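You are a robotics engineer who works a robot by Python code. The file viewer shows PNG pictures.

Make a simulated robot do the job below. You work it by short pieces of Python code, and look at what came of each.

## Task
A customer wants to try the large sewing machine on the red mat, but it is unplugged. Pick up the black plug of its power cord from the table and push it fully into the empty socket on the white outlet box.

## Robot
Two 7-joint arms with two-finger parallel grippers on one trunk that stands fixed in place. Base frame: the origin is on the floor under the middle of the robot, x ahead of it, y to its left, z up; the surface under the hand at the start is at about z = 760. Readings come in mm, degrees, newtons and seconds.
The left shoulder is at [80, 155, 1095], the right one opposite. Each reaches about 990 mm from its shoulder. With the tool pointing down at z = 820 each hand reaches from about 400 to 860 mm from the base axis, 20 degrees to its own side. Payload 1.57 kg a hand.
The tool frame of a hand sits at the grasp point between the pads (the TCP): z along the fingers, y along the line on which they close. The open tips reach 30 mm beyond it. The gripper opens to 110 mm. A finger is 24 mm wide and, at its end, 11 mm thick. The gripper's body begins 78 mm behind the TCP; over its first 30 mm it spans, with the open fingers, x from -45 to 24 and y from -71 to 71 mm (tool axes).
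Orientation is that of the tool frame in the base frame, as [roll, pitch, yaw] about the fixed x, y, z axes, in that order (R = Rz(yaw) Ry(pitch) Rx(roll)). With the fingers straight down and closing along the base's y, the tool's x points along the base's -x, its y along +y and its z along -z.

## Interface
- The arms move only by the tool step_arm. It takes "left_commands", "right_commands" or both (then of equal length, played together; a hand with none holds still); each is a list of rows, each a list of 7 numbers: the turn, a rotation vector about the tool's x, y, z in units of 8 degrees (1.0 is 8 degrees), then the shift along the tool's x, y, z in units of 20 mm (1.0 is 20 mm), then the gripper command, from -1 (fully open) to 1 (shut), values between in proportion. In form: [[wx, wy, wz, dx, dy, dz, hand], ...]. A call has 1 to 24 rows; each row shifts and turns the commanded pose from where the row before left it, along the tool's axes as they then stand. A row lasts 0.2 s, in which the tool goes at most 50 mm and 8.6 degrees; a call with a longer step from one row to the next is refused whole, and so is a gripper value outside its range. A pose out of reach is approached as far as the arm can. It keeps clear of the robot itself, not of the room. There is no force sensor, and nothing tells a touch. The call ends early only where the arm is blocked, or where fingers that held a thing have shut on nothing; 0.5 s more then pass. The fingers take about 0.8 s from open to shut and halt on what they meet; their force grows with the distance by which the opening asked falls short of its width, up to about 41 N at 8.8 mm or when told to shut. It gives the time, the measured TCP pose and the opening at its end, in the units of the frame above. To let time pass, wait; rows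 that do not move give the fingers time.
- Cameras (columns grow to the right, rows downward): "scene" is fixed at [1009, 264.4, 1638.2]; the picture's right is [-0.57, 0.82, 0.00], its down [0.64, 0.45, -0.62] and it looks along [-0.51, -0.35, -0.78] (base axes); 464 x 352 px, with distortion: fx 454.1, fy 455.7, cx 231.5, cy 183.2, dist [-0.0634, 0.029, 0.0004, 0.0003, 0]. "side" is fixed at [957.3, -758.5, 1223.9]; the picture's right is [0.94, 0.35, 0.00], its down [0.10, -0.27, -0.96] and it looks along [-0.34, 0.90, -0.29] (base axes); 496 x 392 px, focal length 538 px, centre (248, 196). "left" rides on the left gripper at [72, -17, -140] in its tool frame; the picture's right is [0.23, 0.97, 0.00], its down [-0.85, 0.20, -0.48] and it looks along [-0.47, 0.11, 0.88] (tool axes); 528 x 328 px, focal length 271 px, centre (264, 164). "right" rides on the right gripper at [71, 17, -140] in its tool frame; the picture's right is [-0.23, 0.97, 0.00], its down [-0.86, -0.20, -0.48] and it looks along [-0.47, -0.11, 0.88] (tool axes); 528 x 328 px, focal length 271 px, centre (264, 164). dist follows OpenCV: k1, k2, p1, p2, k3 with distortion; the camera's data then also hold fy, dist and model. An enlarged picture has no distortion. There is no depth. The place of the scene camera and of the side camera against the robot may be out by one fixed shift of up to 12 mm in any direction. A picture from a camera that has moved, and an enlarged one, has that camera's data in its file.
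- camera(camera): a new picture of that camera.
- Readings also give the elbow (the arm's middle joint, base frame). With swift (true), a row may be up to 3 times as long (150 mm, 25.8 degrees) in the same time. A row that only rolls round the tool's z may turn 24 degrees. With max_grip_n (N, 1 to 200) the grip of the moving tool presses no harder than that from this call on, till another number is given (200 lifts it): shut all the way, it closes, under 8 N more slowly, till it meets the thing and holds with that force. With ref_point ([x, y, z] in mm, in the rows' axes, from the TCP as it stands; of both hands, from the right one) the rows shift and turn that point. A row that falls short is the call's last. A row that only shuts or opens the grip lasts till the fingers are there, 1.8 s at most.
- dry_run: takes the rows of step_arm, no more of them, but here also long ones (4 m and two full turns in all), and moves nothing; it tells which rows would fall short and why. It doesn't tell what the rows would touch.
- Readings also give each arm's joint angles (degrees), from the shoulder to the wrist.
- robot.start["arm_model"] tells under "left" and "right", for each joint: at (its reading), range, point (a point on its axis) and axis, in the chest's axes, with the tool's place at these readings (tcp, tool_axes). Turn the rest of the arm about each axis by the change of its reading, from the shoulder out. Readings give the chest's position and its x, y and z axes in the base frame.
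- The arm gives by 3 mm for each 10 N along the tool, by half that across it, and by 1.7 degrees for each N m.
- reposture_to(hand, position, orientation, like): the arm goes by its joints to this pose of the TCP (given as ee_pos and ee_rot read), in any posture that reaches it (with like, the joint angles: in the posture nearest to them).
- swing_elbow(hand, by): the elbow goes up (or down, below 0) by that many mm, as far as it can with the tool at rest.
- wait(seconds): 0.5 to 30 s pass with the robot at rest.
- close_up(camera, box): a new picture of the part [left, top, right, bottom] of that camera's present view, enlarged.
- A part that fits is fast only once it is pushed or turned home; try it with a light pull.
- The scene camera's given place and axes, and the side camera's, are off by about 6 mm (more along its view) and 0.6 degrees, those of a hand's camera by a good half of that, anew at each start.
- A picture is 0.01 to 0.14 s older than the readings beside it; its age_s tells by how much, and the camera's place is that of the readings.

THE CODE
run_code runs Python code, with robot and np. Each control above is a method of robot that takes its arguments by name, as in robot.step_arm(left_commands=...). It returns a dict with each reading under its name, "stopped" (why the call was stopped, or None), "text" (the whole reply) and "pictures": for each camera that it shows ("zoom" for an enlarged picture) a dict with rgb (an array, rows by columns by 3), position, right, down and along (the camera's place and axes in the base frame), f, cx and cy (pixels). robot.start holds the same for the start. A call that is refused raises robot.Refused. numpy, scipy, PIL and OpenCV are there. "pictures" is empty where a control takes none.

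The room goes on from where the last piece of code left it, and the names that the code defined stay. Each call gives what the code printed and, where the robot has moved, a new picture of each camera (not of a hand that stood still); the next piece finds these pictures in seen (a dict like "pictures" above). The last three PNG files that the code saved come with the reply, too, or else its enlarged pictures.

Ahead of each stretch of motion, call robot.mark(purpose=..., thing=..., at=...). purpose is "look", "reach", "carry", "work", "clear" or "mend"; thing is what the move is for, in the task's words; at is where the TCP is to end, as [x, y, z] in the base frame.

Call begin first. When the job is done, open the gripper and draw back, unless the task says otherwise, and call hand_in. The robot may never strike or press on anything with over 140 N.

Request:
begin()

```text
The code runs in /workdir/runs/start0.
time: 0.0
left_ee_pos: [477.2, 185.2, 1165.9]
left_ee_rot: [180.0, 0.0, -179.9]
left_width: 109.9
left_joint angles: [-2.4, 2.0, 0.4, 106.6, -9.6, 72.0, 5.8]
left_elbow: [131.4, 215.2, 1482.4]
right_ee_pos: [625.7, -296.4, 1159.1]
right_ee_rot: [-180.0, 0.1, 180.0]
right_width: 110.1
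right_joint angles: [8.0, 24.9, -2.3, 73.3, -8.1, 80.2, -8.8]
right_elbow: [279.0, -238.0, 1422.2]
chest position: [84.0, -0.1, 1095.3]
chest axes: [[1.0, -0.0002, -0.003], [0.0002, 1.0, 0.0002], [0.003, -0.0002, 1.0]]
at 0 s; pictures: scene, right, left, side
```

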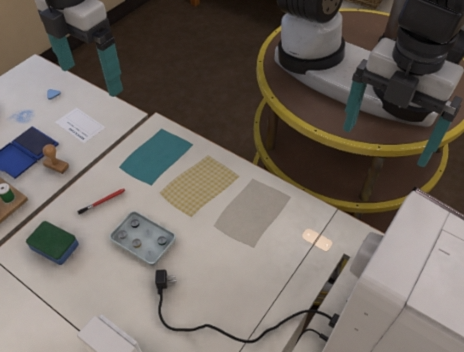

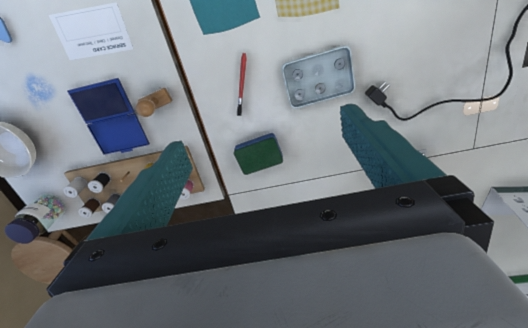

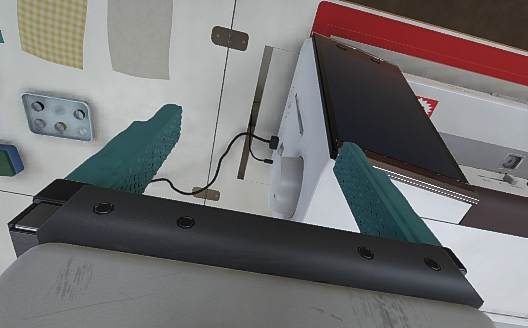

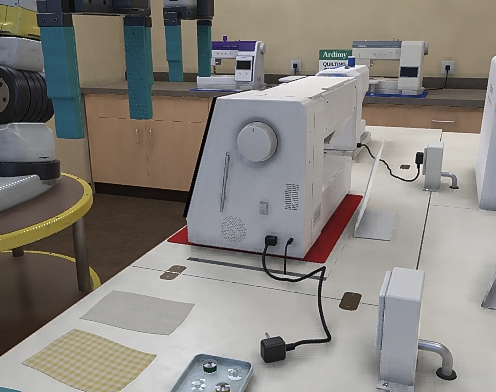

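```python
from PIL import Image
import json
print(robot.start.keys())
for k,v in robot.start['pictures'].items():
    print(k,{a:b for a,b in v.items() if a!='rgb'})
print(robot.start['arm_model'])
Z={}
def cu(cam,box,name):
    r=robot.close_up(camera=cam,box=box)
    p=r['pictures']['zoom']; Z[name]=p
    Image.fromarray(p['rgb']).save(name+'.png')
    print(name,p['rgb'].shape,{a:b for a,b in p.items() if a!='rgb'})
    return p
cu('scene',[130,250,205,310],'s_plug')
cu('side',[235,315,320,380],'d_plug')
cu('side',[350,255,480,392],'d_box')
```

```text
dict_keys(['stopped', 'text', 'time', 'left_ee_pos', 'left_ee_rot', 'left_width', 'left_joint angles', 'left_elbow', 'right_ee_pos', 'right_ee_rot', 'right_width', 'right_joint angles', 'right_elbow', 'chest position', 'chest axes', 'pictures', 'arm_model'])
scene {'position': array([1009. ,  264.4, 1638.2]), 'right': array([-0.5717,  0.8205,  0.    ]), 'down': array([ 0.6438,  0.4486, -0.6198]), 'along': array([-0.5085, -0.3544, -0.7847]), 'f': 454.1, 'cx': 231.5, 'cy': 183.2, 'fy': 455.7, 'dist': array([-0.0634,  0.029 ,  0.0004,  0.0003,  0.    ]), 'model': 'radial', 'age_s': 0.082}
right {'position': array([ 556.4, -281.4, 1298.8]), 'right': array([ 2.258e-01,  9.742e-01, -2.000e-04]), 'down': array([ 0.8558, -0.1983,  0.4777]), 'along': array([ 0.4654, -0.108 , -0.8785]), 'f': 270.7, 'cx': 264.0, 'cy': 164.0, 'age_s': 0.036}
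left {'position': array([ 407.1,  169.1, 1304.8]), 'right': array([-0.2282,  0.9736, -0.    ]), 'down': array([0.8545, 0.2003, 0.4791]), 'along': array([ 0.4665,  0.1093, -0.8777]), 'f': 270.7, 'cx': 264.0, 'cy': 164.0, 'age_s': 0.045}
side {'position': array([ 957.3, -758.5, 1223.9]), 'right': array([0.9355, 0.3533, 0.    ]), 'down': array([ 0.1017, -0.2694, -0.9576]), 'along': array([-0.3383,  0.8959, -0.288 ]), 'f': 538.5, 'cx': 248.0, 'cy': 196.0, 'age_s': 0.117}
{'left': {'at': [-2.42, 2.01, 0.36, 106.56, -9.65, 72.0, 5.79], 'range': [[-129.0, 129.0], [-84.0, 118.0], [-147.0, 147.0], [2.0, 147.0], [-164.0, 164.0], [-115.0, 115.0], [-172.0, 172.0]], 'point': [[-2.8, 131.3, -147.8], [-3.2, 155.2, 0.3], [0.5, 173.8, 116.4], [47.8, 215.1, 386.5], [165.4, 209.7, 388.8], [389.6, 186.9, 316.8], [389.9, 186.9, 246.8]], 'axis': [[-0.0029, 0.1595, 0.9872], [0.0426, 0.9863, -0.1593], [-0.0321, -0.158, -0.9869], [0.0489, 0.986, -0.1594], [-0.9477, 0.0962, 0.3043], [0.101, 0.9949, 0.0002], [-0.005, 0.0003, 1.0]], 'slides': [False, False, False, False, False, False, False], 'tcp': [390.8, 186.9, 73.8], 'tool_axes': [[-1.0, 0.0002, -0.005], [0.0002, 1.0, -0.0003], [0.005, -0.0003, -1.0]]}, 'right': {'at': [7.97, 24.92, -2.35, 73.28, -8.13, 80.17, -8.81], 'range': [[-129.0, 129.0], [-84.0, 118.0], [-147.0, 147.0], [2.0, 147.0], [-164.0, 164.0], [-115.0, 115.0], [-172.0, 172.0]], 'point': [[-2.8, -130.9, -147.7], [-3.2, -154.8, 0.4], [45.6, -178.5, 104.8], [193.8, -237.7, 331.4], [307.7, -260.9, 350.6], [538.1, -296.7, 311.5], [538.5, -296.7, 241.5]], 'axis': [[0.0029, 0.1591, -0.9873], [0.1382, 0.9777, 0.158], [0.4146, -0.202, 0.8873], [0.175, 0.9746, 0.1401], [0.9745, -0.1512, -0.1656], [0.1534, 0.9882, 0.0006], [0.0053, -0.0002, -1.0]], 'slides': [False, False, False, False, False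, False, False], 'tcp': [539.4, -296.7, 68.5], 'tool_axes': [[-1.0, 0.0003, -0.0053], [0.0003, 1.0, -0.0002], [0.0053, -0.0002, -1.0]]}}
s_plug (354, 464, 3) {'position': array([1009. ,  264.4, 1638.2]), 'right': array([-0.5717,  0.8205,  0.    ]), 'down': array([ 0.6438,  0.4486, -0.6198]), 'along': array([-0.5085, -0.3544, -0.7847]), 'f': 2654.4, 'cx': 608.3, 'cy': -389.6, 'age_s': 0.082}
d_plug (392, 496, 3) {'position': array([ 957.3, -758.5, 1223.9]), 'right': array([0.9355, 0.3533, 0.    ]), 'down': array([ 0.1017, -0.2694, -0.9576]), 'along': array([-0.3383,  0.8959, -0.288 ]), 'f': 3142.3, 'cx': 75.9, 'cy': -688.0, 'age_s': 0.117}
d_box (392, 496, 3) {'position': array([ 957.3, -758.5, 1223.9]), 'right': array([0.9355, 0.3533, 0.    ]), 'down': array([ 0.1017, -0.2694, -0.9576]), 'along': array([-0.3383,  0.8959, -0.288 ]), 'f': 1540.8, 'cx': -213.6, 'cy': -168.8, 'age_s': 0.117}
at 0 s; pictures: s_plug.png, d_plug.png, d_box.png
```

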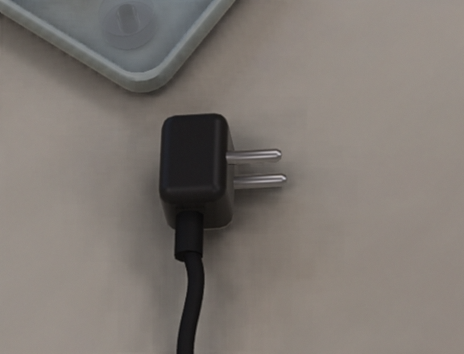

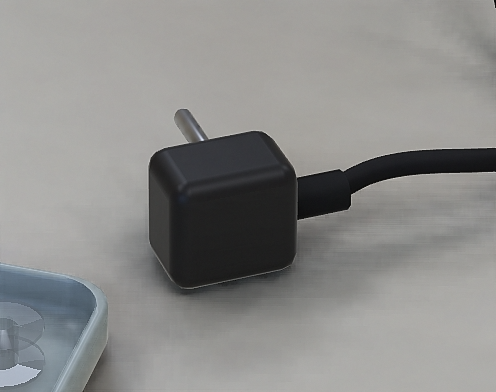

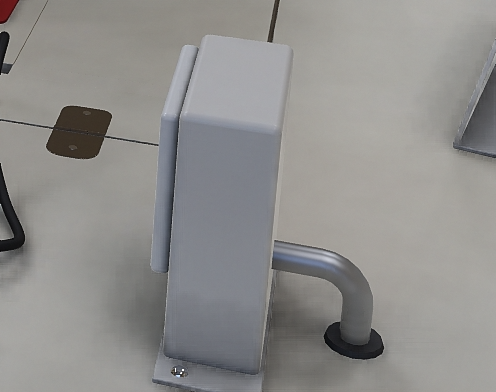

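```python
cu('scene',[65,295,155,352],'s_box')
cu('side',[395,130,475,200],'d_box2')
cu('right',[345,65,435,125],'r_plug')
```

```text
s_box (354, 464, 3) {'position': array([1009. ,  264.4, 1638.2]), 'right': array([-0.5717,  0.8205,  0.    ]), 'down': array([ 0.6438,  0.4486, -0.6198]), 'along': array([-0.5085, -0.3544, -0.7847]), 'f': 2284.3, 'cx': 850.8, 'cy': -534.2, 'age_s': 0.082}
d_box2 (392, 496, 3) {'position': array([ 957.3, -758.5, 1223.9]), 'right': array([0.9355, 0.3533, 0.    ]), 'down': array([ 0.1017, -0.2694, -0.9576]), 'along': array([-0.3383,  0.8959, -0.288 ]), 'f': 3015.6, 'cx': -799.2, 'cy': 369.6, 'age_s': 0.117}
r_plug (328, 528, 3) {'position': array([ 556.4, -281.4, 1298.8]), 'right': array([ 2.258e-01,  9.742e-01, -2.000e-04]), 'down': array([ 0.8558, -0.1983,  0.4777]), 'along': array([ 0.4654, -0.108 , -0.8785]), 'f': 1479.9, 'cx': -424.8, 'cy': 541.2, 'age_s': 0.036}
at 0 s; pictures: s_box.png, d_box2.png, r_plug.png
```

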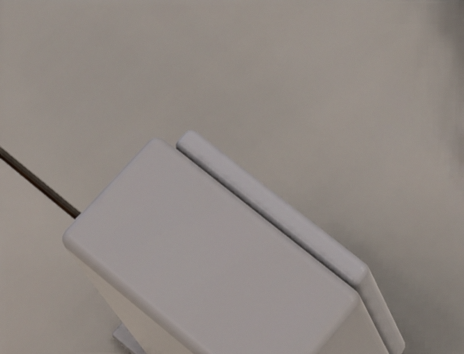

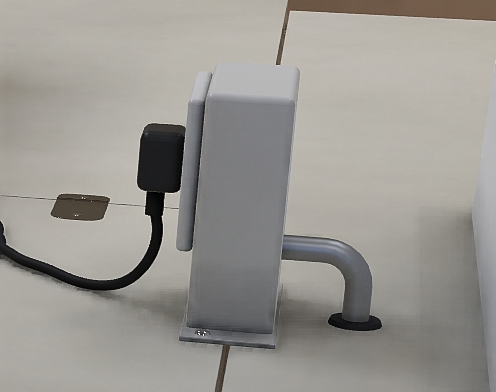

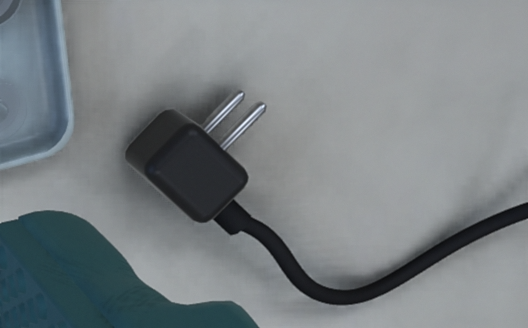

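```python
for k in ['scene','side','right']:
    im=Image.fromarray(robot.start['pictures'][k]['rgb']); im=im.resize((im.width*3,im.height*3),Image.LANCZOS); im.save('big_'+k+'.png')
```

```text
at 0 s; pictures: big_scene.png, big_side.png, big_right.png
```

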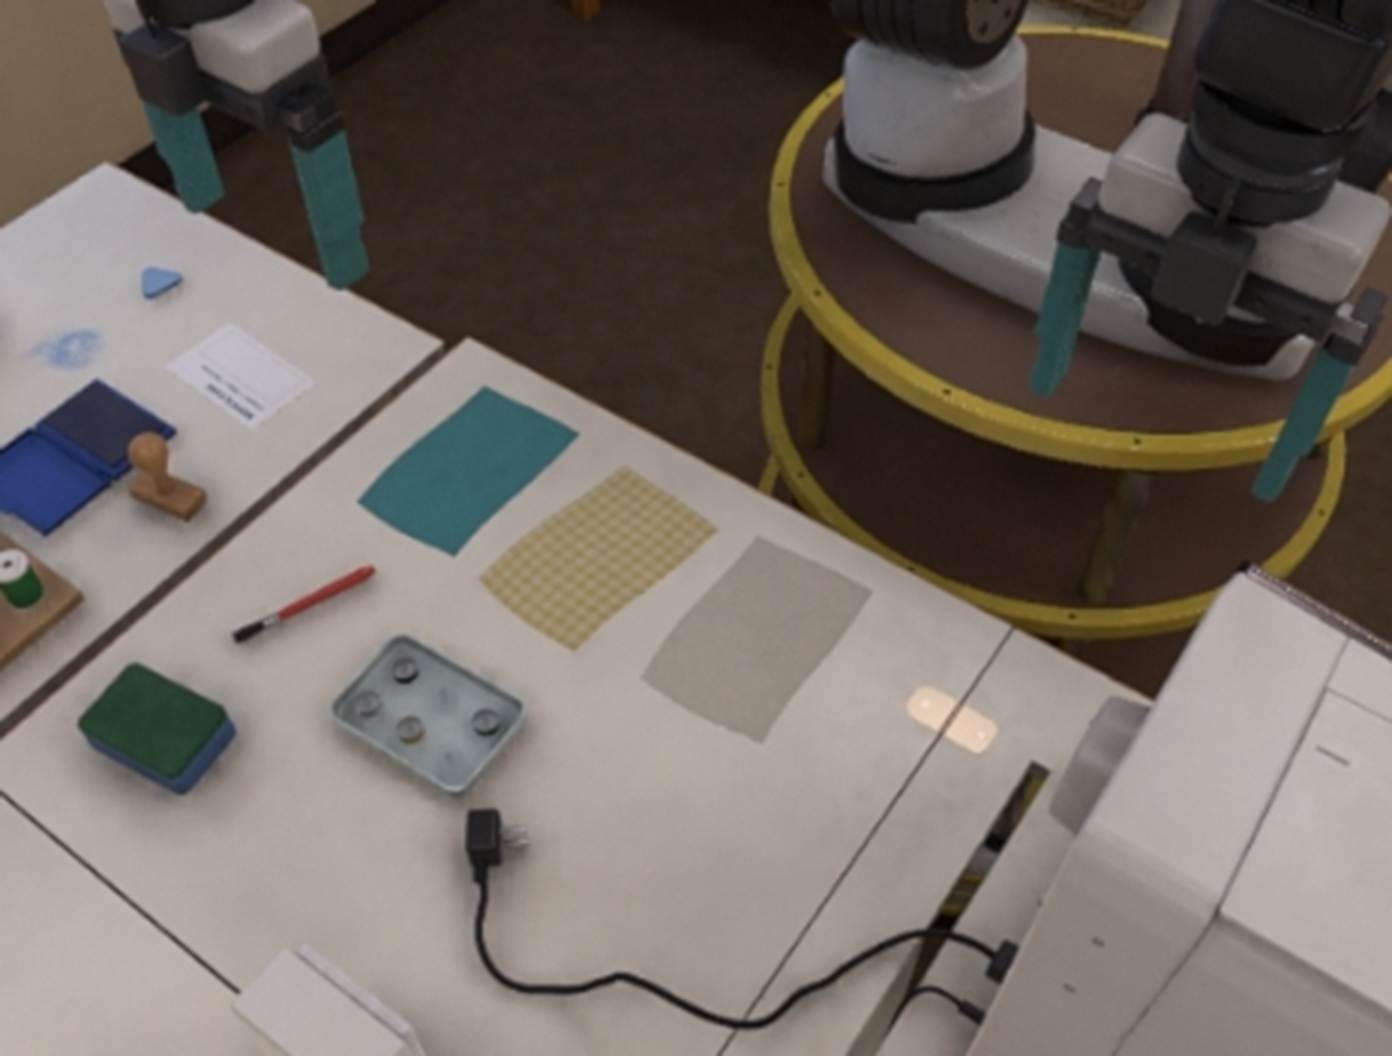

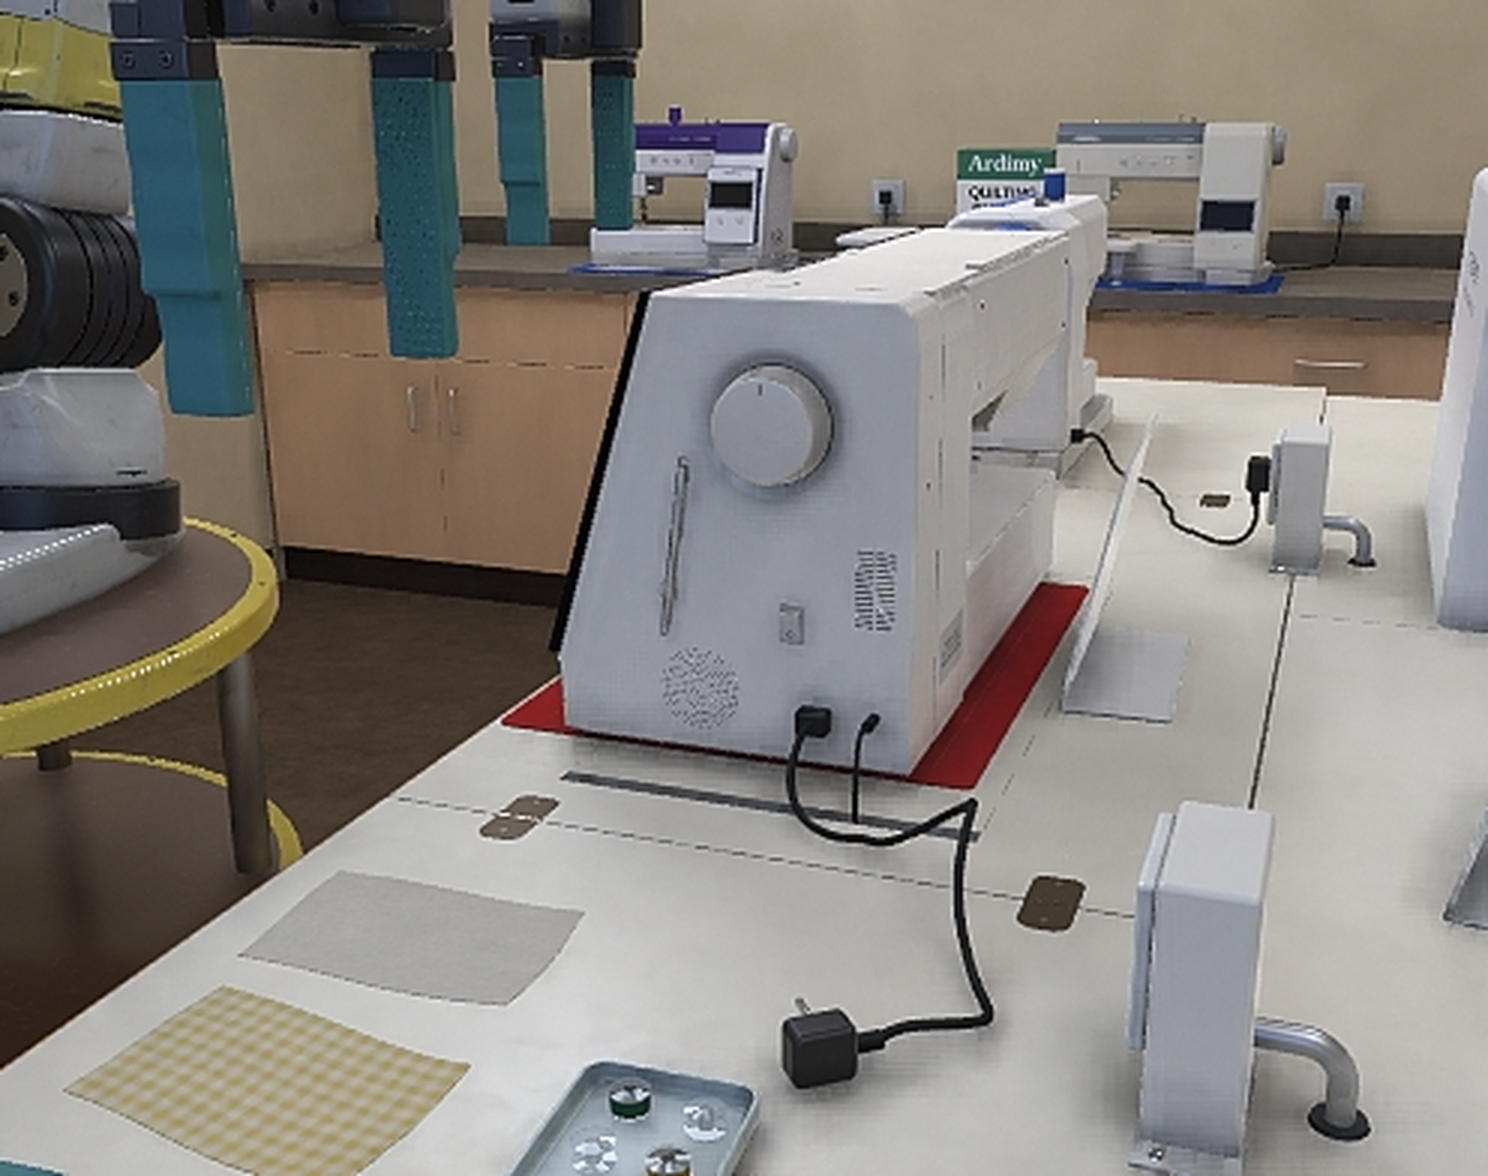

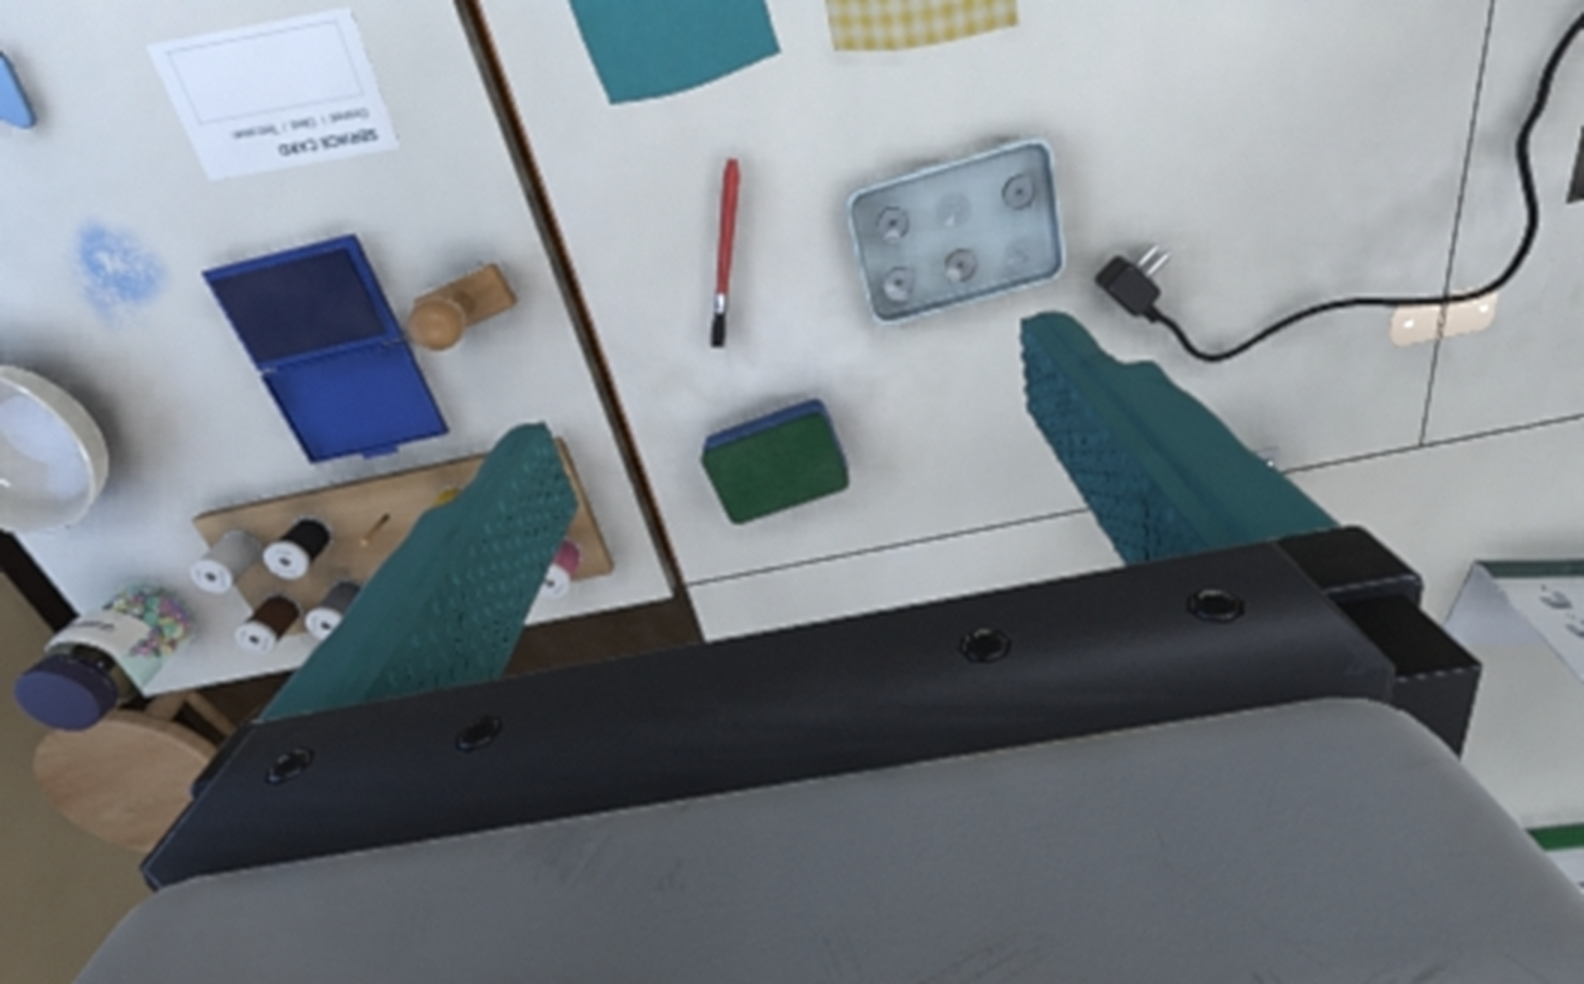

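```python
from scipy.spatial.transform import Rotation as Rot
from scipy.optimize import least_squares
np.set_printoptions(precision=2,suppress=True,linewidth=150)
def ray(p,u,v):
    d=p['along']+p['right']*(u-p['cx'])/p['f']+p['down']*(v-p['cy'])/p.get('fy',p['f'])
    return np.array(p['position'],float),d/np.linalg.norm(d)
def onz(p,u,v,z):
    o,d=ray(p,u,v); return o+d*(z-o[2])/d[2]
def proj(p,X):
    d=np.array(X,float)-p['position']; z=d@p['along']
    return np.stack([p['cx']+p['f']*(d@p['right'])/z,p['cy']+p.get('fy',p['f'])*(d@p['down'])/z],-1)
def tri(obs):
    A=np.zeros((3,3));b=np.zeros(3);R=[]
    for n,u,v in obs:
        o,d=ray(Z[n],u,v);M=np.eye(3)-np.outer(d,d);A+=M;b+=M@o;R.append((o,M))
    X=np.linalg.solve(A,b)
    return X,np.array([np.linalg.norm(M@(X-o)) for o,M in R])
print('upper tip',tri([('s_plug',282,154),('d_plug',180,111),('r_plug',265,103)]))
print('lower tip',tri([('s_plug',286,179),('r_plug',243,92)]))
print('top ctr',tri([('s_plug',193,154),('d_plug',222,155),('r_plug',198,173)]))
print('relief end',tri([('s_plug',189,255),('d_plug',348,187),('r_plug',243,225)]))
print('box corner near front',tri([('s_box',157,138),('d_box',180,115)]))
print('box corner near back',tri([('s_box',62,238),('d_box',281,127)]))
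print('box corner far front',tri([('s_box',359,293),('d_box',205,35)]))
print('plate far',tri([('s_box',368,266),('d_box',184,45)]))
print('plate near',tri([('s_box',190,129),('d_box',161,112)]))
for n,u,v in [('d_plug',180,289),('d_plug',294,268),('d_box',153,383),('s_plug',230,226)]:
    print(onz(Z[n],u,v,760))
```

```text
upper tip (array([722.04, -74.46, 786.08]), array([0.99, 6.26, 6.44]))
lower tip (array([719.5 , -76.69, 760.83]), array([1.91, 1.91]))
top ctr (array([740.82, -98.36, 790.24]), array([1.33, 6.99, 7.45]))
relief end (array([768.  , -79.43, 777.01]), array([1.44, 7.09, 6.84]))
box corner near front (array([898.94, -97.28, 896.25]), array([1.48, 1.48]))
box corner near back (array([942.01, -97.28, 898.33]), array([2.54, 2.54]))
box corner far front (array([899.5 ,  -5.88, 897.86]), array([2.19, 2.19]))
plate far (array([890.3 , -11.18, 893.01]), array([1.88, 1.88]))
plate near (array([889.87, -91.75, 893.5 ]), array([1.44, 1.44]))
[ 738.96 -106.02  760.  ]
[763.18 -87.11 760.  ]
[ 899.   -108.92  760.  ]
[746.31 -83.02 760.  ]
at 0 s; pictures: none, as the robot has not moved
```

```python
from scipy.spatial.transform import Slerp
def RM(rpy): return Rot.from_euler('xyz',rpy,degrees=True).as_matrix()
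def Rz(a): return Rot.from_euler('z',a,degrees=True).as_matrix()
def Ry(a): return Rot.from_euler('y',a,degrees=True).as_matrix()
def Rx(a): return Rot.from_euler('x',a,degrees=True).as_matrix()
S=robot.start
last=S
def meas(h,r=None):
    r=r or last
    return np.array(r[h+'_ee_pos'],float),RM(r[h+'_ee_rot'])
CAM={}
for h in ['left','right']:
    P,R=meas(h,S);p=S['pictures'][h]
    CAM[h]=dict(position=R.T@(p['position']-P),right=R.T@p['right'],down=R.T@p['down'],along=R.T@p['along'])
    print(h,CAM[h])
def camat(h,P,R):
    c=CAM[h]
    return dict(position=P+R@c['position'],right=R@c['right'],down=R@c['down'],along=R@c['along'],f=270.7,cx=264.,cy=164.)
def g_of(w): return 1-2*w/110.
def rows_from(poses,grips):
    rows=[]
    for (P0,R0),(P1,R1),g in zip(poses[:-1],poses[1:],grips):
        w=Rot.from_matrix(R0.T@R1).as_rotvec(degrees=True)/8
        d=R0.T@(P1-P0)/20
        rows.append([float(x) for x in (*w,*d,g)])
    return rows
def ease(n,a=0.3):
    t=(np.arange(n)+0.5)/n
    v=np.minimum(1,np.minimum(t,1-t)/a) if a>0 else np.ones(n)
    s=np.r_[0,np.cumsum(v)];return s/s[-1]
def line(A,B,n,a=0.3):
    sl=Slerp([0,1],Rot.from_matrix([A[1],B[1]]))
    return [(A[0]+(B[0]-A[0])*s,sl(min(1,s)).as_matrix()) for s in ease(n,a)]
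CH=np.array(S['chest position']);CA=np.array(S['chest axes']).T
def fk(h,q):
    m=S['arm_model'][h];R=np.eye(3);t=np.zeros(3);pts=[]
    for i in range(7):
        a=np.array(m['axis'][i]);a/=np.linalg.norm(a);p=np.array(m['point'][i])
        pts.append(CH+CA@(R@p+t))
        Ri=Rot.from_rotvec(a*np.radians(q[i]-m['at'][i])).as_matrix()
        t=R@(p-Ri@p)+t;R=R@Ri
    return CH+CA@(R@np.array(m['tcp'])+t),CA@R@np.array(m['tool_axes']).T,np.array(pts)
def ik(h,P,R,q0):
    m=S['arm_model'][h];lo,hi=np.array(m['range']).T;q0=np.clip(np.array(q0,float),lo+.01,hi-.01)
    def f(q):
        p,r,_=fk(h,q)
        return np.r_[p-P,4*Rot.from_matrix(R.T@r).as_rotvec(degrees=True),0.01*(q-q0)]
    s=least_squares(f,q0,bounds=(lo,hi))
    return s.x,np.linalg.norm(s.fun[:6])
RD=np.diag([-1.,1,-1])
A=meas('right');B=(np.array([738.,-100,880]),Rz(-53)@RD)
sock=np.array([890,-51,853.]);plug=np.array([741,-98,790.])
for P,R in line(A,B,10,0):
    c=camat('right',P,R)
    print(P,'sock',proj(c,sock),'plug',proj(c,plug),'finger',proj(c,P+R@np.array([12,41,30])),proj(c,P+R@np.array([12,48,-70])))
```

```text
left {'position': array([  70.13,  -15.98, -138.9 ]), 'right': array([0.23, 0.97, 0.  ]), 'down': array([-0.85,  0.2 , -0.48]), 'along': array([-0.47,  0.11,  0.88])}
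right {'position': array([  69.06,   15.  , -139.82]), 'right': array([-0.23,  0.97,  0.  ]), 'down': array([-0.86, -0.2 , -0.48]), 'along': array([-0.46, -0.11,  0.88])}
[ 625.7 -296.4 1159.1] sock [419.51 177.92] plug [380.31  99.93] finger [323.96 105.87] [408.74 193.17]
[ 636.93 -276.76 1131.19] sock [429.8  170.35] plug [379.61  90.15] finger [323.96 105.87] [408.74 193.17]
[ 648.16 -257.12 1103.28] sock [439.42 162.82] plug [376.76  81.09] finger [323.96 105.87] [408.74 193.17]
[ 659.39 -237.48 1075.37] sock [448.31 155.61] plug [371.6   73.24] finger [323.96 105.87] [408.74 193.17]
[ 670.62 -217.84 1047.46] sock [456.45 149.06] plug [363.99  67.13] finger [323.96 105.87] [408.74 193.17]
[ 681.85 -198.2  1019.55] sock [463.82 143.64] plug [353.83  63.43] finger [323.96 105.87] [408.74 193.17]
[ 693.08 -178.56  991.64] sock [470.47 139.9 ] plug [341.14  62.86] finger [323.96 105.87] [408.74 193.17]
[ 704.31 -158.92  963.73] sock [476.49 138.6 ] plug [326.02  66.24] finger [323.96 105.87] [408.74 193.17]
[ 715.54 -139.28  935.82] sock [482.1  140.69] plug [308.71  74.45] finger [323.96 105.87] [408.74 193.17]
[ 726.77 -119.64  907.91] sock [487.67 147.45] plug [289.64  88.4 ] finger [323.96 105.87] [408.74 193.17]
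[ 738. -100.  880.] sock [493.82 160.56] plug [269.37 108.99] finger [323.96 105.87] [408.74 193.17]
at 0 s; pictures: none, as the robot has not moved
```

```python
CMD={h:meas(h) for h in ['left','right']}
B=(np.array([682.,-198,1020]),Rz(-26)@RD)
poses=line(CMD['right'],B,8)
rows=rows_from(poses,[g_of(60)]*8)
robot.mark(purpose='reach',thing='black plug',at=[741,-98,812])
last=robot.step_arm(right_commands=rows);CMD['right']=B
print(last['text'])
cu('right',[410,95,528,185],'r1_box')
cu('right',[310,35,398,90],'r1_plug')
```

```text
time: 2.6
left_ee_pos: [477.0, 185.4, 1165.8]
left_ee_rot: [180.0, 0.0, -179.9]
left_width: 109.9
left_joint angles: [-2.4, 2.0, 0.4, 106.6, -9.7, 72.0, 5.8]
left_elbow: [131.4, 215.2, 1482.4]
right_ee_pos: [679.0, -199.1, 1021.9]
right_ee_rot: [-179.9, -0.4, 154.0]
right_width: 59.4
right_joint angles: [-2.5, 37.2, -6.6, 78.0, -5.6, 64.9, 25.7]
right_elbow: [348.5, -194.3, 1380.8]
right joints allow a turn about the tool's z of: [180.0, -220.0]
chest position: [84.2, 0.2, 1095.3]
chest axes: [[1.0, 0.0, -0.0031], [0.0, 1.0, 0.0], [0.0031, 0.0, 1.0]]
r1_box (328, 528, 3) {'position': array([ 625. , -151.2, 1162.3]), 'right': array([ 0.63,  0.78, -0.  ]), 'down': array([ 0.68, -0.55,  0.47]), 'along': array([ 0.37, -0.3 , -0.88]), 'f': 986.6, 'cx': -434.1, 'cy': 251.5, 'age_s': 0.026}
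r1_plug (328, 528, 3) {'position': array([ 625. , -151.2, 1162.3]), 'right': array([ 0.63,  0.78, -0.  ]), 'down': array([ 0.68, -0.55,  0.47]), 'along': array([ 0.37, -0.3 , -0.88]), 'f': 1614.4, 'cx': -272.7, 'cy': 769.3, 'age_s': 0.026}
at 3 s; pictures: scene, right, side, r1_box.png, r1_plug.png
```

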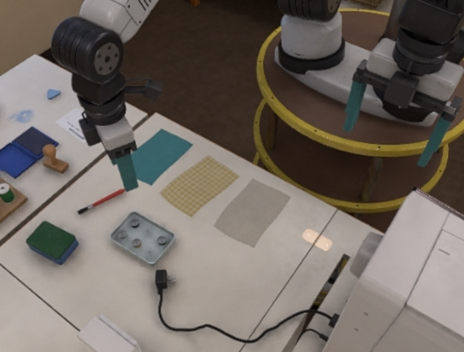

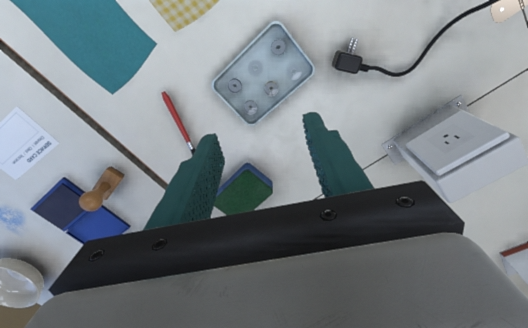

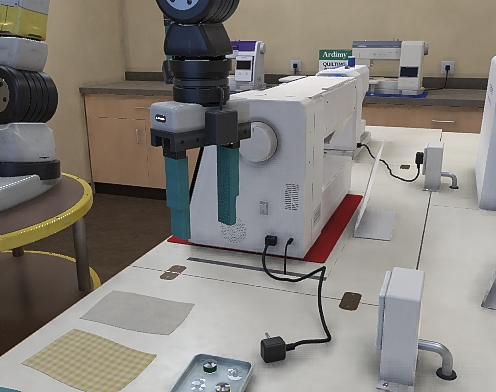

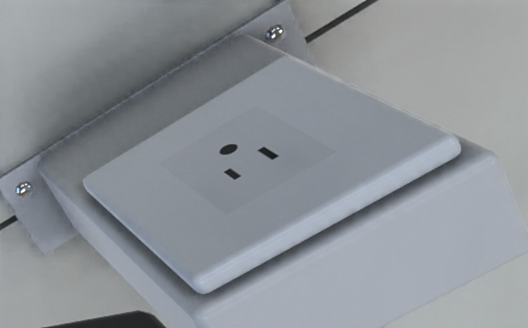

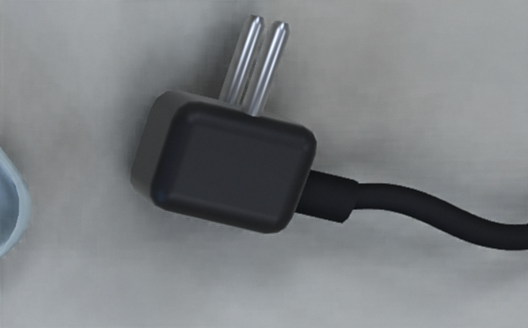

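```python
def up(name,k=2,box=None,gamma=1.0,out=None,pts=None,lines=None):
    import cv2
    a=Z[name]['rgb'].astype(float)
    a=(255*(a/255)**gamma).astype(np.uint8)
    x0,y0=(box[0],box[1]) if box else (0,0)
    if box: a=a[box[1]:box[3],box[0]:box[2]]
    a=cv2.resize(a,None,fx=k,fy=k,interpolation=cv2.INTER_CUBIC)
    T=lambda q:(int(round(((q[0]-x0+.5)*k-.5)*16)),int(round(((q[1]-y0+.5)*k-.5)*16)))
    for q in (pts if pts is not None else []): cv2.circle(a,T(q),32,(255,0,0),-1,cv2.LINE_AA,4)
    for q,r in (lines or []): cv2.line(a,T(q),T(r),(255,60,0),1,cv2.LINE_AA,4)
    Image.fromarray(a).save((out or name+'_up')+'.png')
    return a
cu('right',[408,113,496,167],'r1_sock')
up('r1_sock',2);up('r1_plug',2,gamma=0.6);up('s_plug',2,gamma=0.6)
```

```text
r1_sock (328, 528, 3) {'position': array([ 625. , -151.2, 1162.3]), 'right': array([ 0.63,  0.78, -0.  ]), 'down': array([ 0.68, -0.55,  0.47]), 'along': array([ 0.37, -0.3 , -0.88]), 'f': 1624.3, 'cx': -864.0, 'cy': 308.0, 'age_s': 0.026}
at 3 s; pictures: r1_sock_up.png, r1_plug_up.png, s_plug_up.png
```

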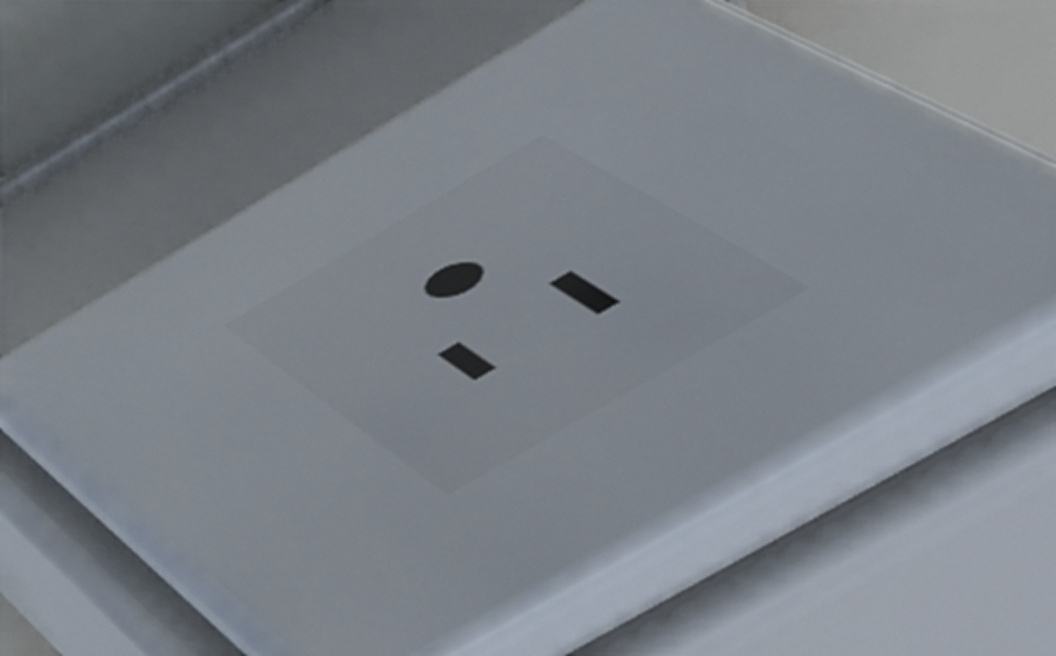

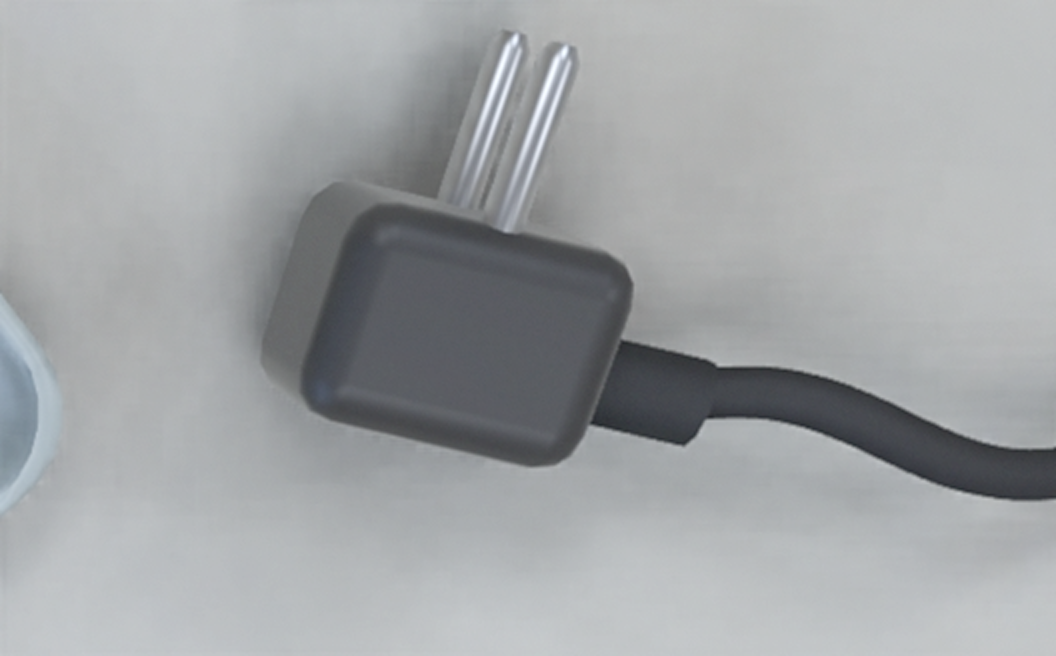

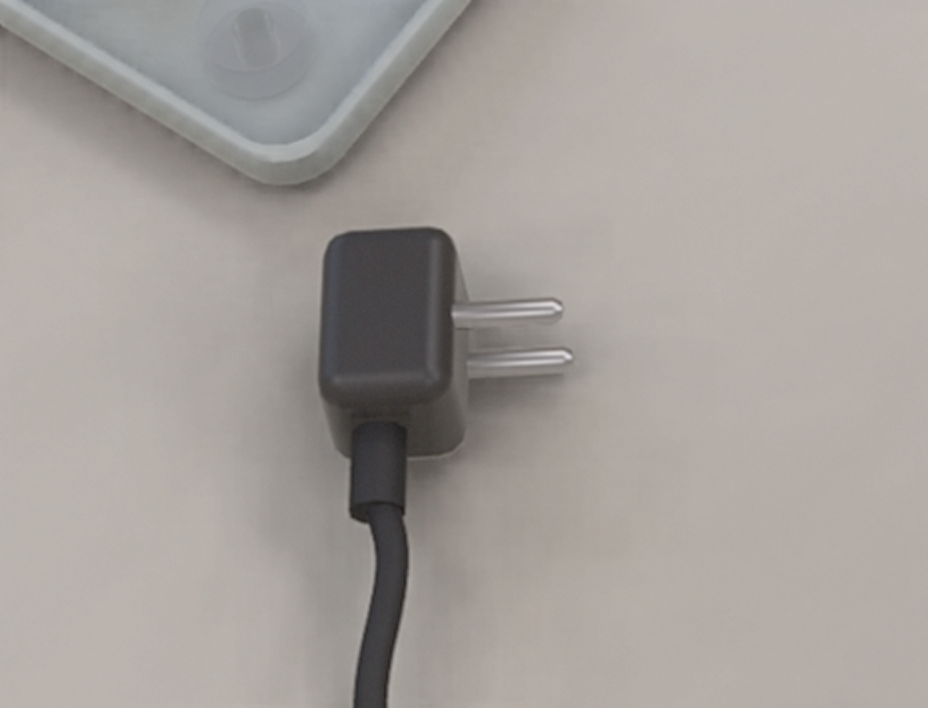

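```python
def onx(p,u,v,x):
    o,d=ray(p,u,v); return o+d*(x-o[0])/d[0]
h=lambda u,v,k=2:((u+.5)/k-.5,(v+.5)/k-.5)
print('upper tip rr',tri([('r1_plug',*h(563,44)),('r_plug',265,103)]))
print('lower tip rr',tri([('r1_plug',*h(514,32)),('r_plug',243,92)]))
print('upper tip r-s',tri([('r1_plug',*h(563,44)),('s_plug',282,154)]))
print('upper tip r-d',tri([('r1_plug',*h(563,44)),('d_plug',180,111)]))
print('upper tip s-d',tri([('s_plug',282,154),('d_plug',180,111)]))
print('plate far',tri([('s_box',368,266),('d_box',184,45),('r1_box',458,139)]))
print('plate near',tri([('s_box',190,129),('d_box',161,112),('r1_box',195,281)]))
print('screw',tri([('d_box',179,371),('r1_box',24,189)]))
for x in [883,888]:
  for n,(u,v) in dict(slotR=(466,361),slotL=(585,292),gnd=(454,279),bl=(545,135),br=(225,324),tr=(449,494),tl=(808,288)).items():
    print(n,onx(Z['r1_sock'],*h(u,v),x))
  for u,v in [(458,139),(195,281),(82,178),(283,54)]: print('plate',onx(Z['r1_box'],u,v,x))
for u,v in [(365,192),(640,255),(565,472),(292,408)]:print(onz(Z['r1_plug'],*h(u,v),788))
```

```text
upper tip rr (array([718.57, -73.6 , 775.57]), array([0.57, 0.57]))
lower tip rr (array([718.8 , -73.42, 755.96]), array([0.71, 0.71]))
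upper tip r-s (array([718.79, -75.99, 779.89]), array([2.47, 2.47]))
upper tip r-d (array([721.1 , -72.26, 785.65]), array([6.08, 6.08]))
upper tip s-d (array([725.82, -73.19, 790.32]), array([1.68, 1.68]))
plate far (array([887.04, -11.68, 886.96]), array([1.82, 7.37, 7.66]))
plate near (array([886.18, -92.8 , 887.05]), array([2.35, 7.8 , 8.65]))
screw (array([ 904.17, -106.03,  760.95]), array([7.99, 7.99]))
slotR [883.   -58.14 840.27]
slotL [883.   -45.31 840.44]
gnd [883.   -51.6  827.18]
bl [883.   -32.87 813.45]
br [883.   -70.06 812.59]
tr [883.   -70.21 857.28]
tl [883.   -33.37 857.5 ]
plate [883.   -11.86 880.12]
plate [883.   -93.35 877.81]
plate [883.   -92.86 794.75]
plate [883.   -10.94 794.86]
slotR [888.   -56.34 834.03]
slotL [888.   -43.26 834.21]
gnd [888.   -49.67 820.69]
bl [888.   -30.58 806.69]
br [888.   -68.48 805.81]
tr [888.   -68.64 851.37]
tl [888.   -31.08 851.59]
plate [888.    -9.16 874.65]
plate [888.   -92.23 872.3 ]
plate [888.   -91.73 787.63]
plate [888.    -8.22 787.74]
[714.32 -99.71 788.  ]
[738.53 -79.96 788.  ]
[753.31 -97.69 788.  ]
[ 728.29 -117.66  788.  ]
at 3 s; pictures: none, as the robot has not moved
```

```python
import cv2
def rect(p,x,y0,y1,z0,z1,s=10):
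    ys=np.arange(y1,y0,-1/s);zs=np.arange(z1,z0,-1/s)
    Y,Zz=np.meshgrid(ys,zs);X=np.stack([np.full_like(Y,x),Y,Zz],-1)
    uv=proj(p,X).astype(np.float32)
    return cv2.remap(p['rgb'],uv[...,0],uv[...,1],cv2.INTER_CUBIC)
a=rect(Z['r1_sock'],883,-98,-6,790,885).astype(float)
a=np.clip((a-90)*3.5,0,255).astype(np.uint8)
cu('side',[160,170,250,245],'d_f1');cu('scene',[88,140,166,200],'s_f1')
up('d_f1',2);up('s_f1',2)
Image.fromarray(a).save('rect.png')
```

```text
d_f1 (392, 496, 3) {'position': array([ 957.3, -758.5, 1223.9]), 'right': array([0.94, 0.35, 0.  ]), 'down': array([ 0.1 , -0.27, -0.96]), 'along': array([-0.34,  0.9 , -0.29]), 'f': 2814.6, 'cx': 472.7, 'cy': 135.9, 'age_s': 0.107}
s_f1 (354, 464, 3) {'position': array([1009. ,  264.4, 1638.2]), 'right': array([-0.57,  0.82,  0.  ]), 'down': array([ 0.64,  0.45, -0.62]), 'along': array([-0.51, -0.35, -0.78]), 'f': 2671.2, 'cx': 849.8, 'cy': 255.2, 'age_s': 0.072}
at 3 s; pictures: d_f1_up.png, s_f1_up.png, rect.png
```

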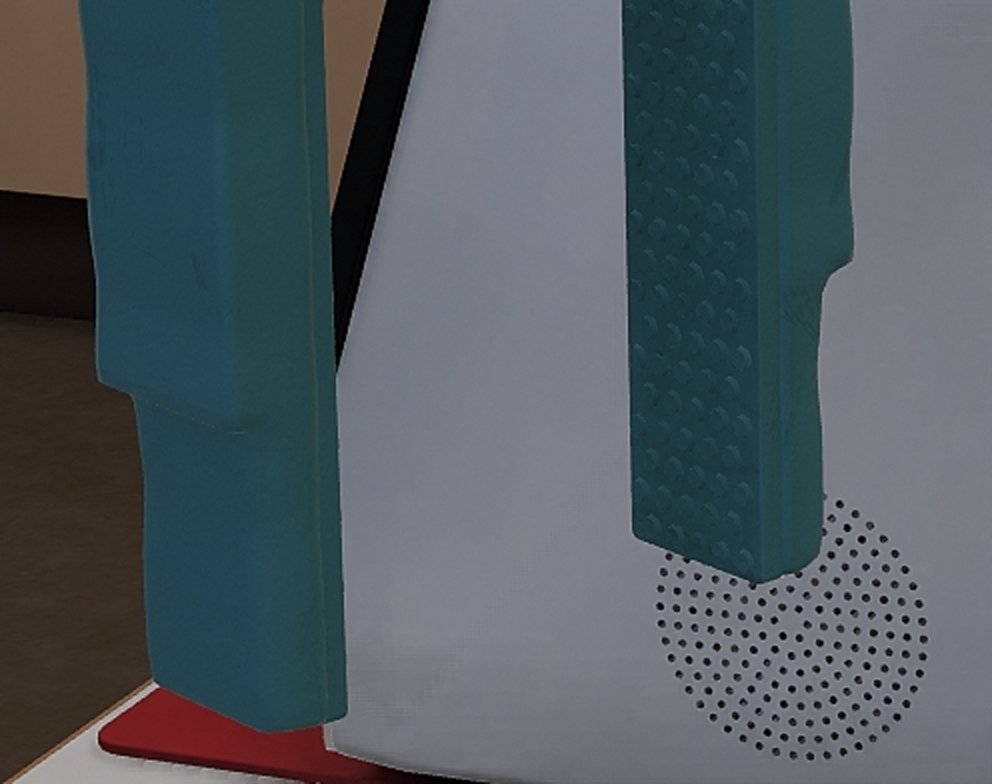

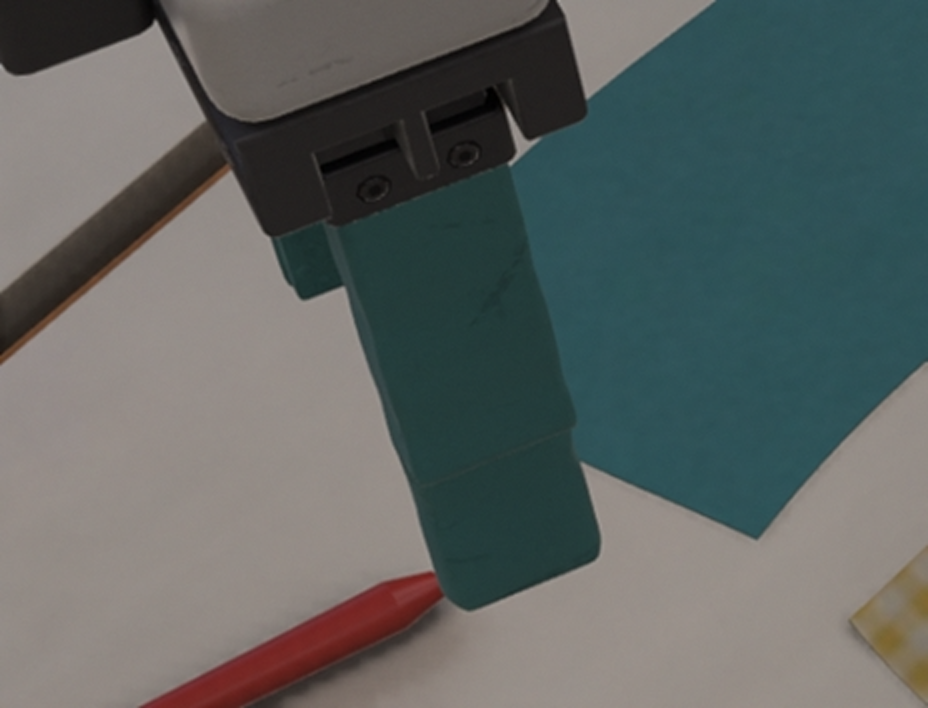

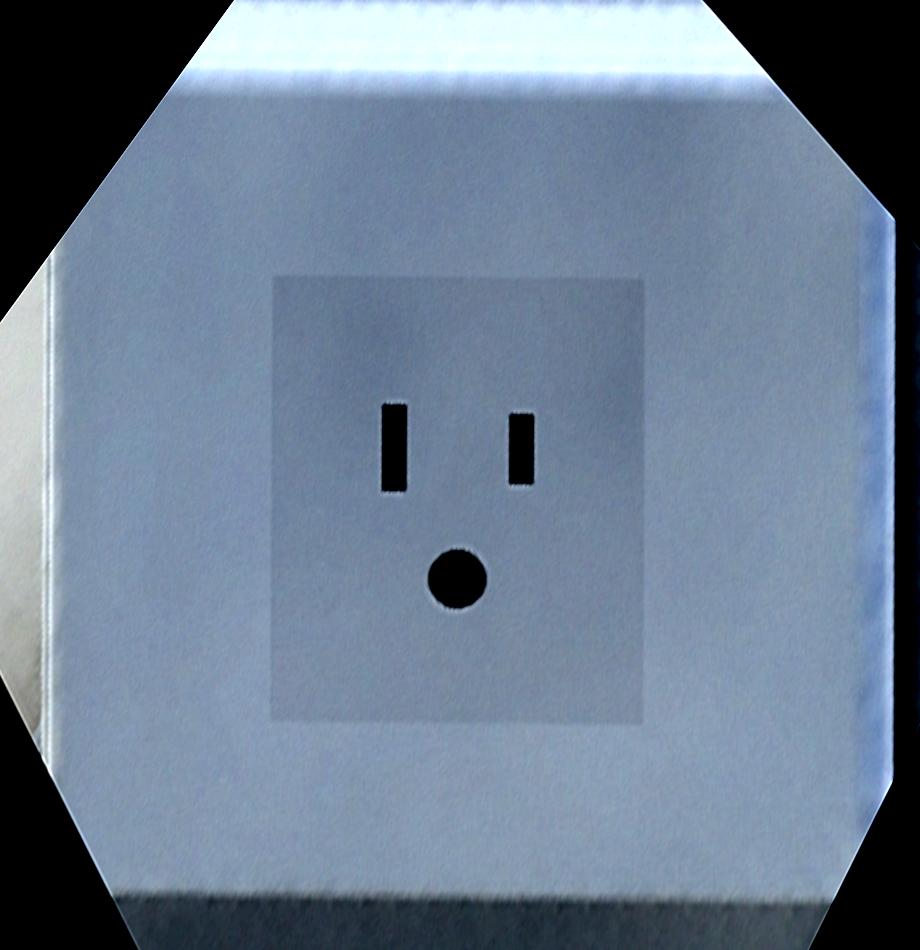

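```python
POSE={}
for n in ['r_plug']: POSE[n]={'right':meas('right',S),'left':meas('left',S)}
for n in ['r1_box','r1_plug','r1_sock','d_f1','s_f1']: POSE[n]={'right':meas('right'),'left':meas('left')}
def cu(cam,box,name,save=True):
    r=robot.close_up(camera=cam,box=[int(round(b)) for b in box])
    p=r['pictures']['zoom']; Z[name]=p
    POSE[name]={'right':meas('right'),'left':meas('left'),'wright':last['right_width'],'wleft':last['left_width']}
    if save: Image.fromarray(p['rgb']).save(name+'.png')
    return p
P,R=meas('right')
for n in ['d_f1','s_f1']:
    for t in [(12,29.7,30),(-12,29.7,30),(-12,-29.7,30),(12,40.7,30),(-12,40.7,30)]:
        print(n,t,proj(Z[n],P+R@np.array(t))*2+.5)
cu('right',[185,85,345,185],'r1_f',False)
for t in [(12,29.7,30),(-12,29.7,30),(12,-29.7,30),(-12,-29.7,30)]:
    print('r1_f',t,proj(Z['r1_f'],P+R@np.array(t))*2+.5)
up('r1_f',2,gamma=0.7)
cu('left',[150,70,370,206],'l_f',False)
P,R=meas('left')
for t in [(12,55,30),(-12,55,30),(12,-55,30),(-12,-55,30)]:
    print('l_f',t,proj(Z['l_f'],P+R@np.array(t))*2+.5)
up('l_f',2,gamma=0.7)
cu('scene',[335,90,455,180],'s_lf',False)
for t in [(12,55,30),(-12,55,30),(12,-55,30),(-12,-55,30)]:
    print('s_lf',t,proj(Z['s_lf'],P+R@np.array(t))*2+.5)
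up('s_lf',2,gamma=0.7)
```

```text
d_f1 (12, 29.7, 30) [542.   555.44]
d_f1 (-12, 29.7, 30) [669.61 605.82]
d_f1 (-12, -29.7, 30) [269.07 729.6 ]
d_f1 (12, 40.7, 30) [610.8  535.11]
d_f1 (-12, 40.7, 30) [738.73 584.46]
s_f1 (12, 29.7, 30) [624.02 483.98]
s_f1 (-12, 29.7, 30) [478.06 544.17]
s_f1 (-12, -29.7, 30) [342.7  287.16]
s_f1 (12, 40.7, 30) [651.08 532.93]
s_f1 (-12, 40.7, 30) [504.29 593.99]
r1_f (12, 29.7, 30) [761.77 179.21]
r1_f (-12, 29.7, 30) [799.26 394.94]
r1_f (12, -29.7, 30) [188.11 306.81]
r1_f (-12, -29.7, 30) [257.62 507.87]
l_f (12, 55, 30) [945.1  331.47]
l_f (-12, 55, 30) [885.87 475.79]
l_f (12, -55, 30) [159.44 156.89]
l_f (-12, -55, 30) [144.51 321.35]
s_lf (12, 55, 30) [684.93 472.5 ]
s_lf (-12, 55, 30) [641.64 547.2 ]
s_lf (12, -55, 30) [175.41 251.73]
s_lf (-12, -55, 30) [125.69 318.49]
at 3 s; pictures: r1_f_up.png, l_f_up.png, s_lf_up.png
```

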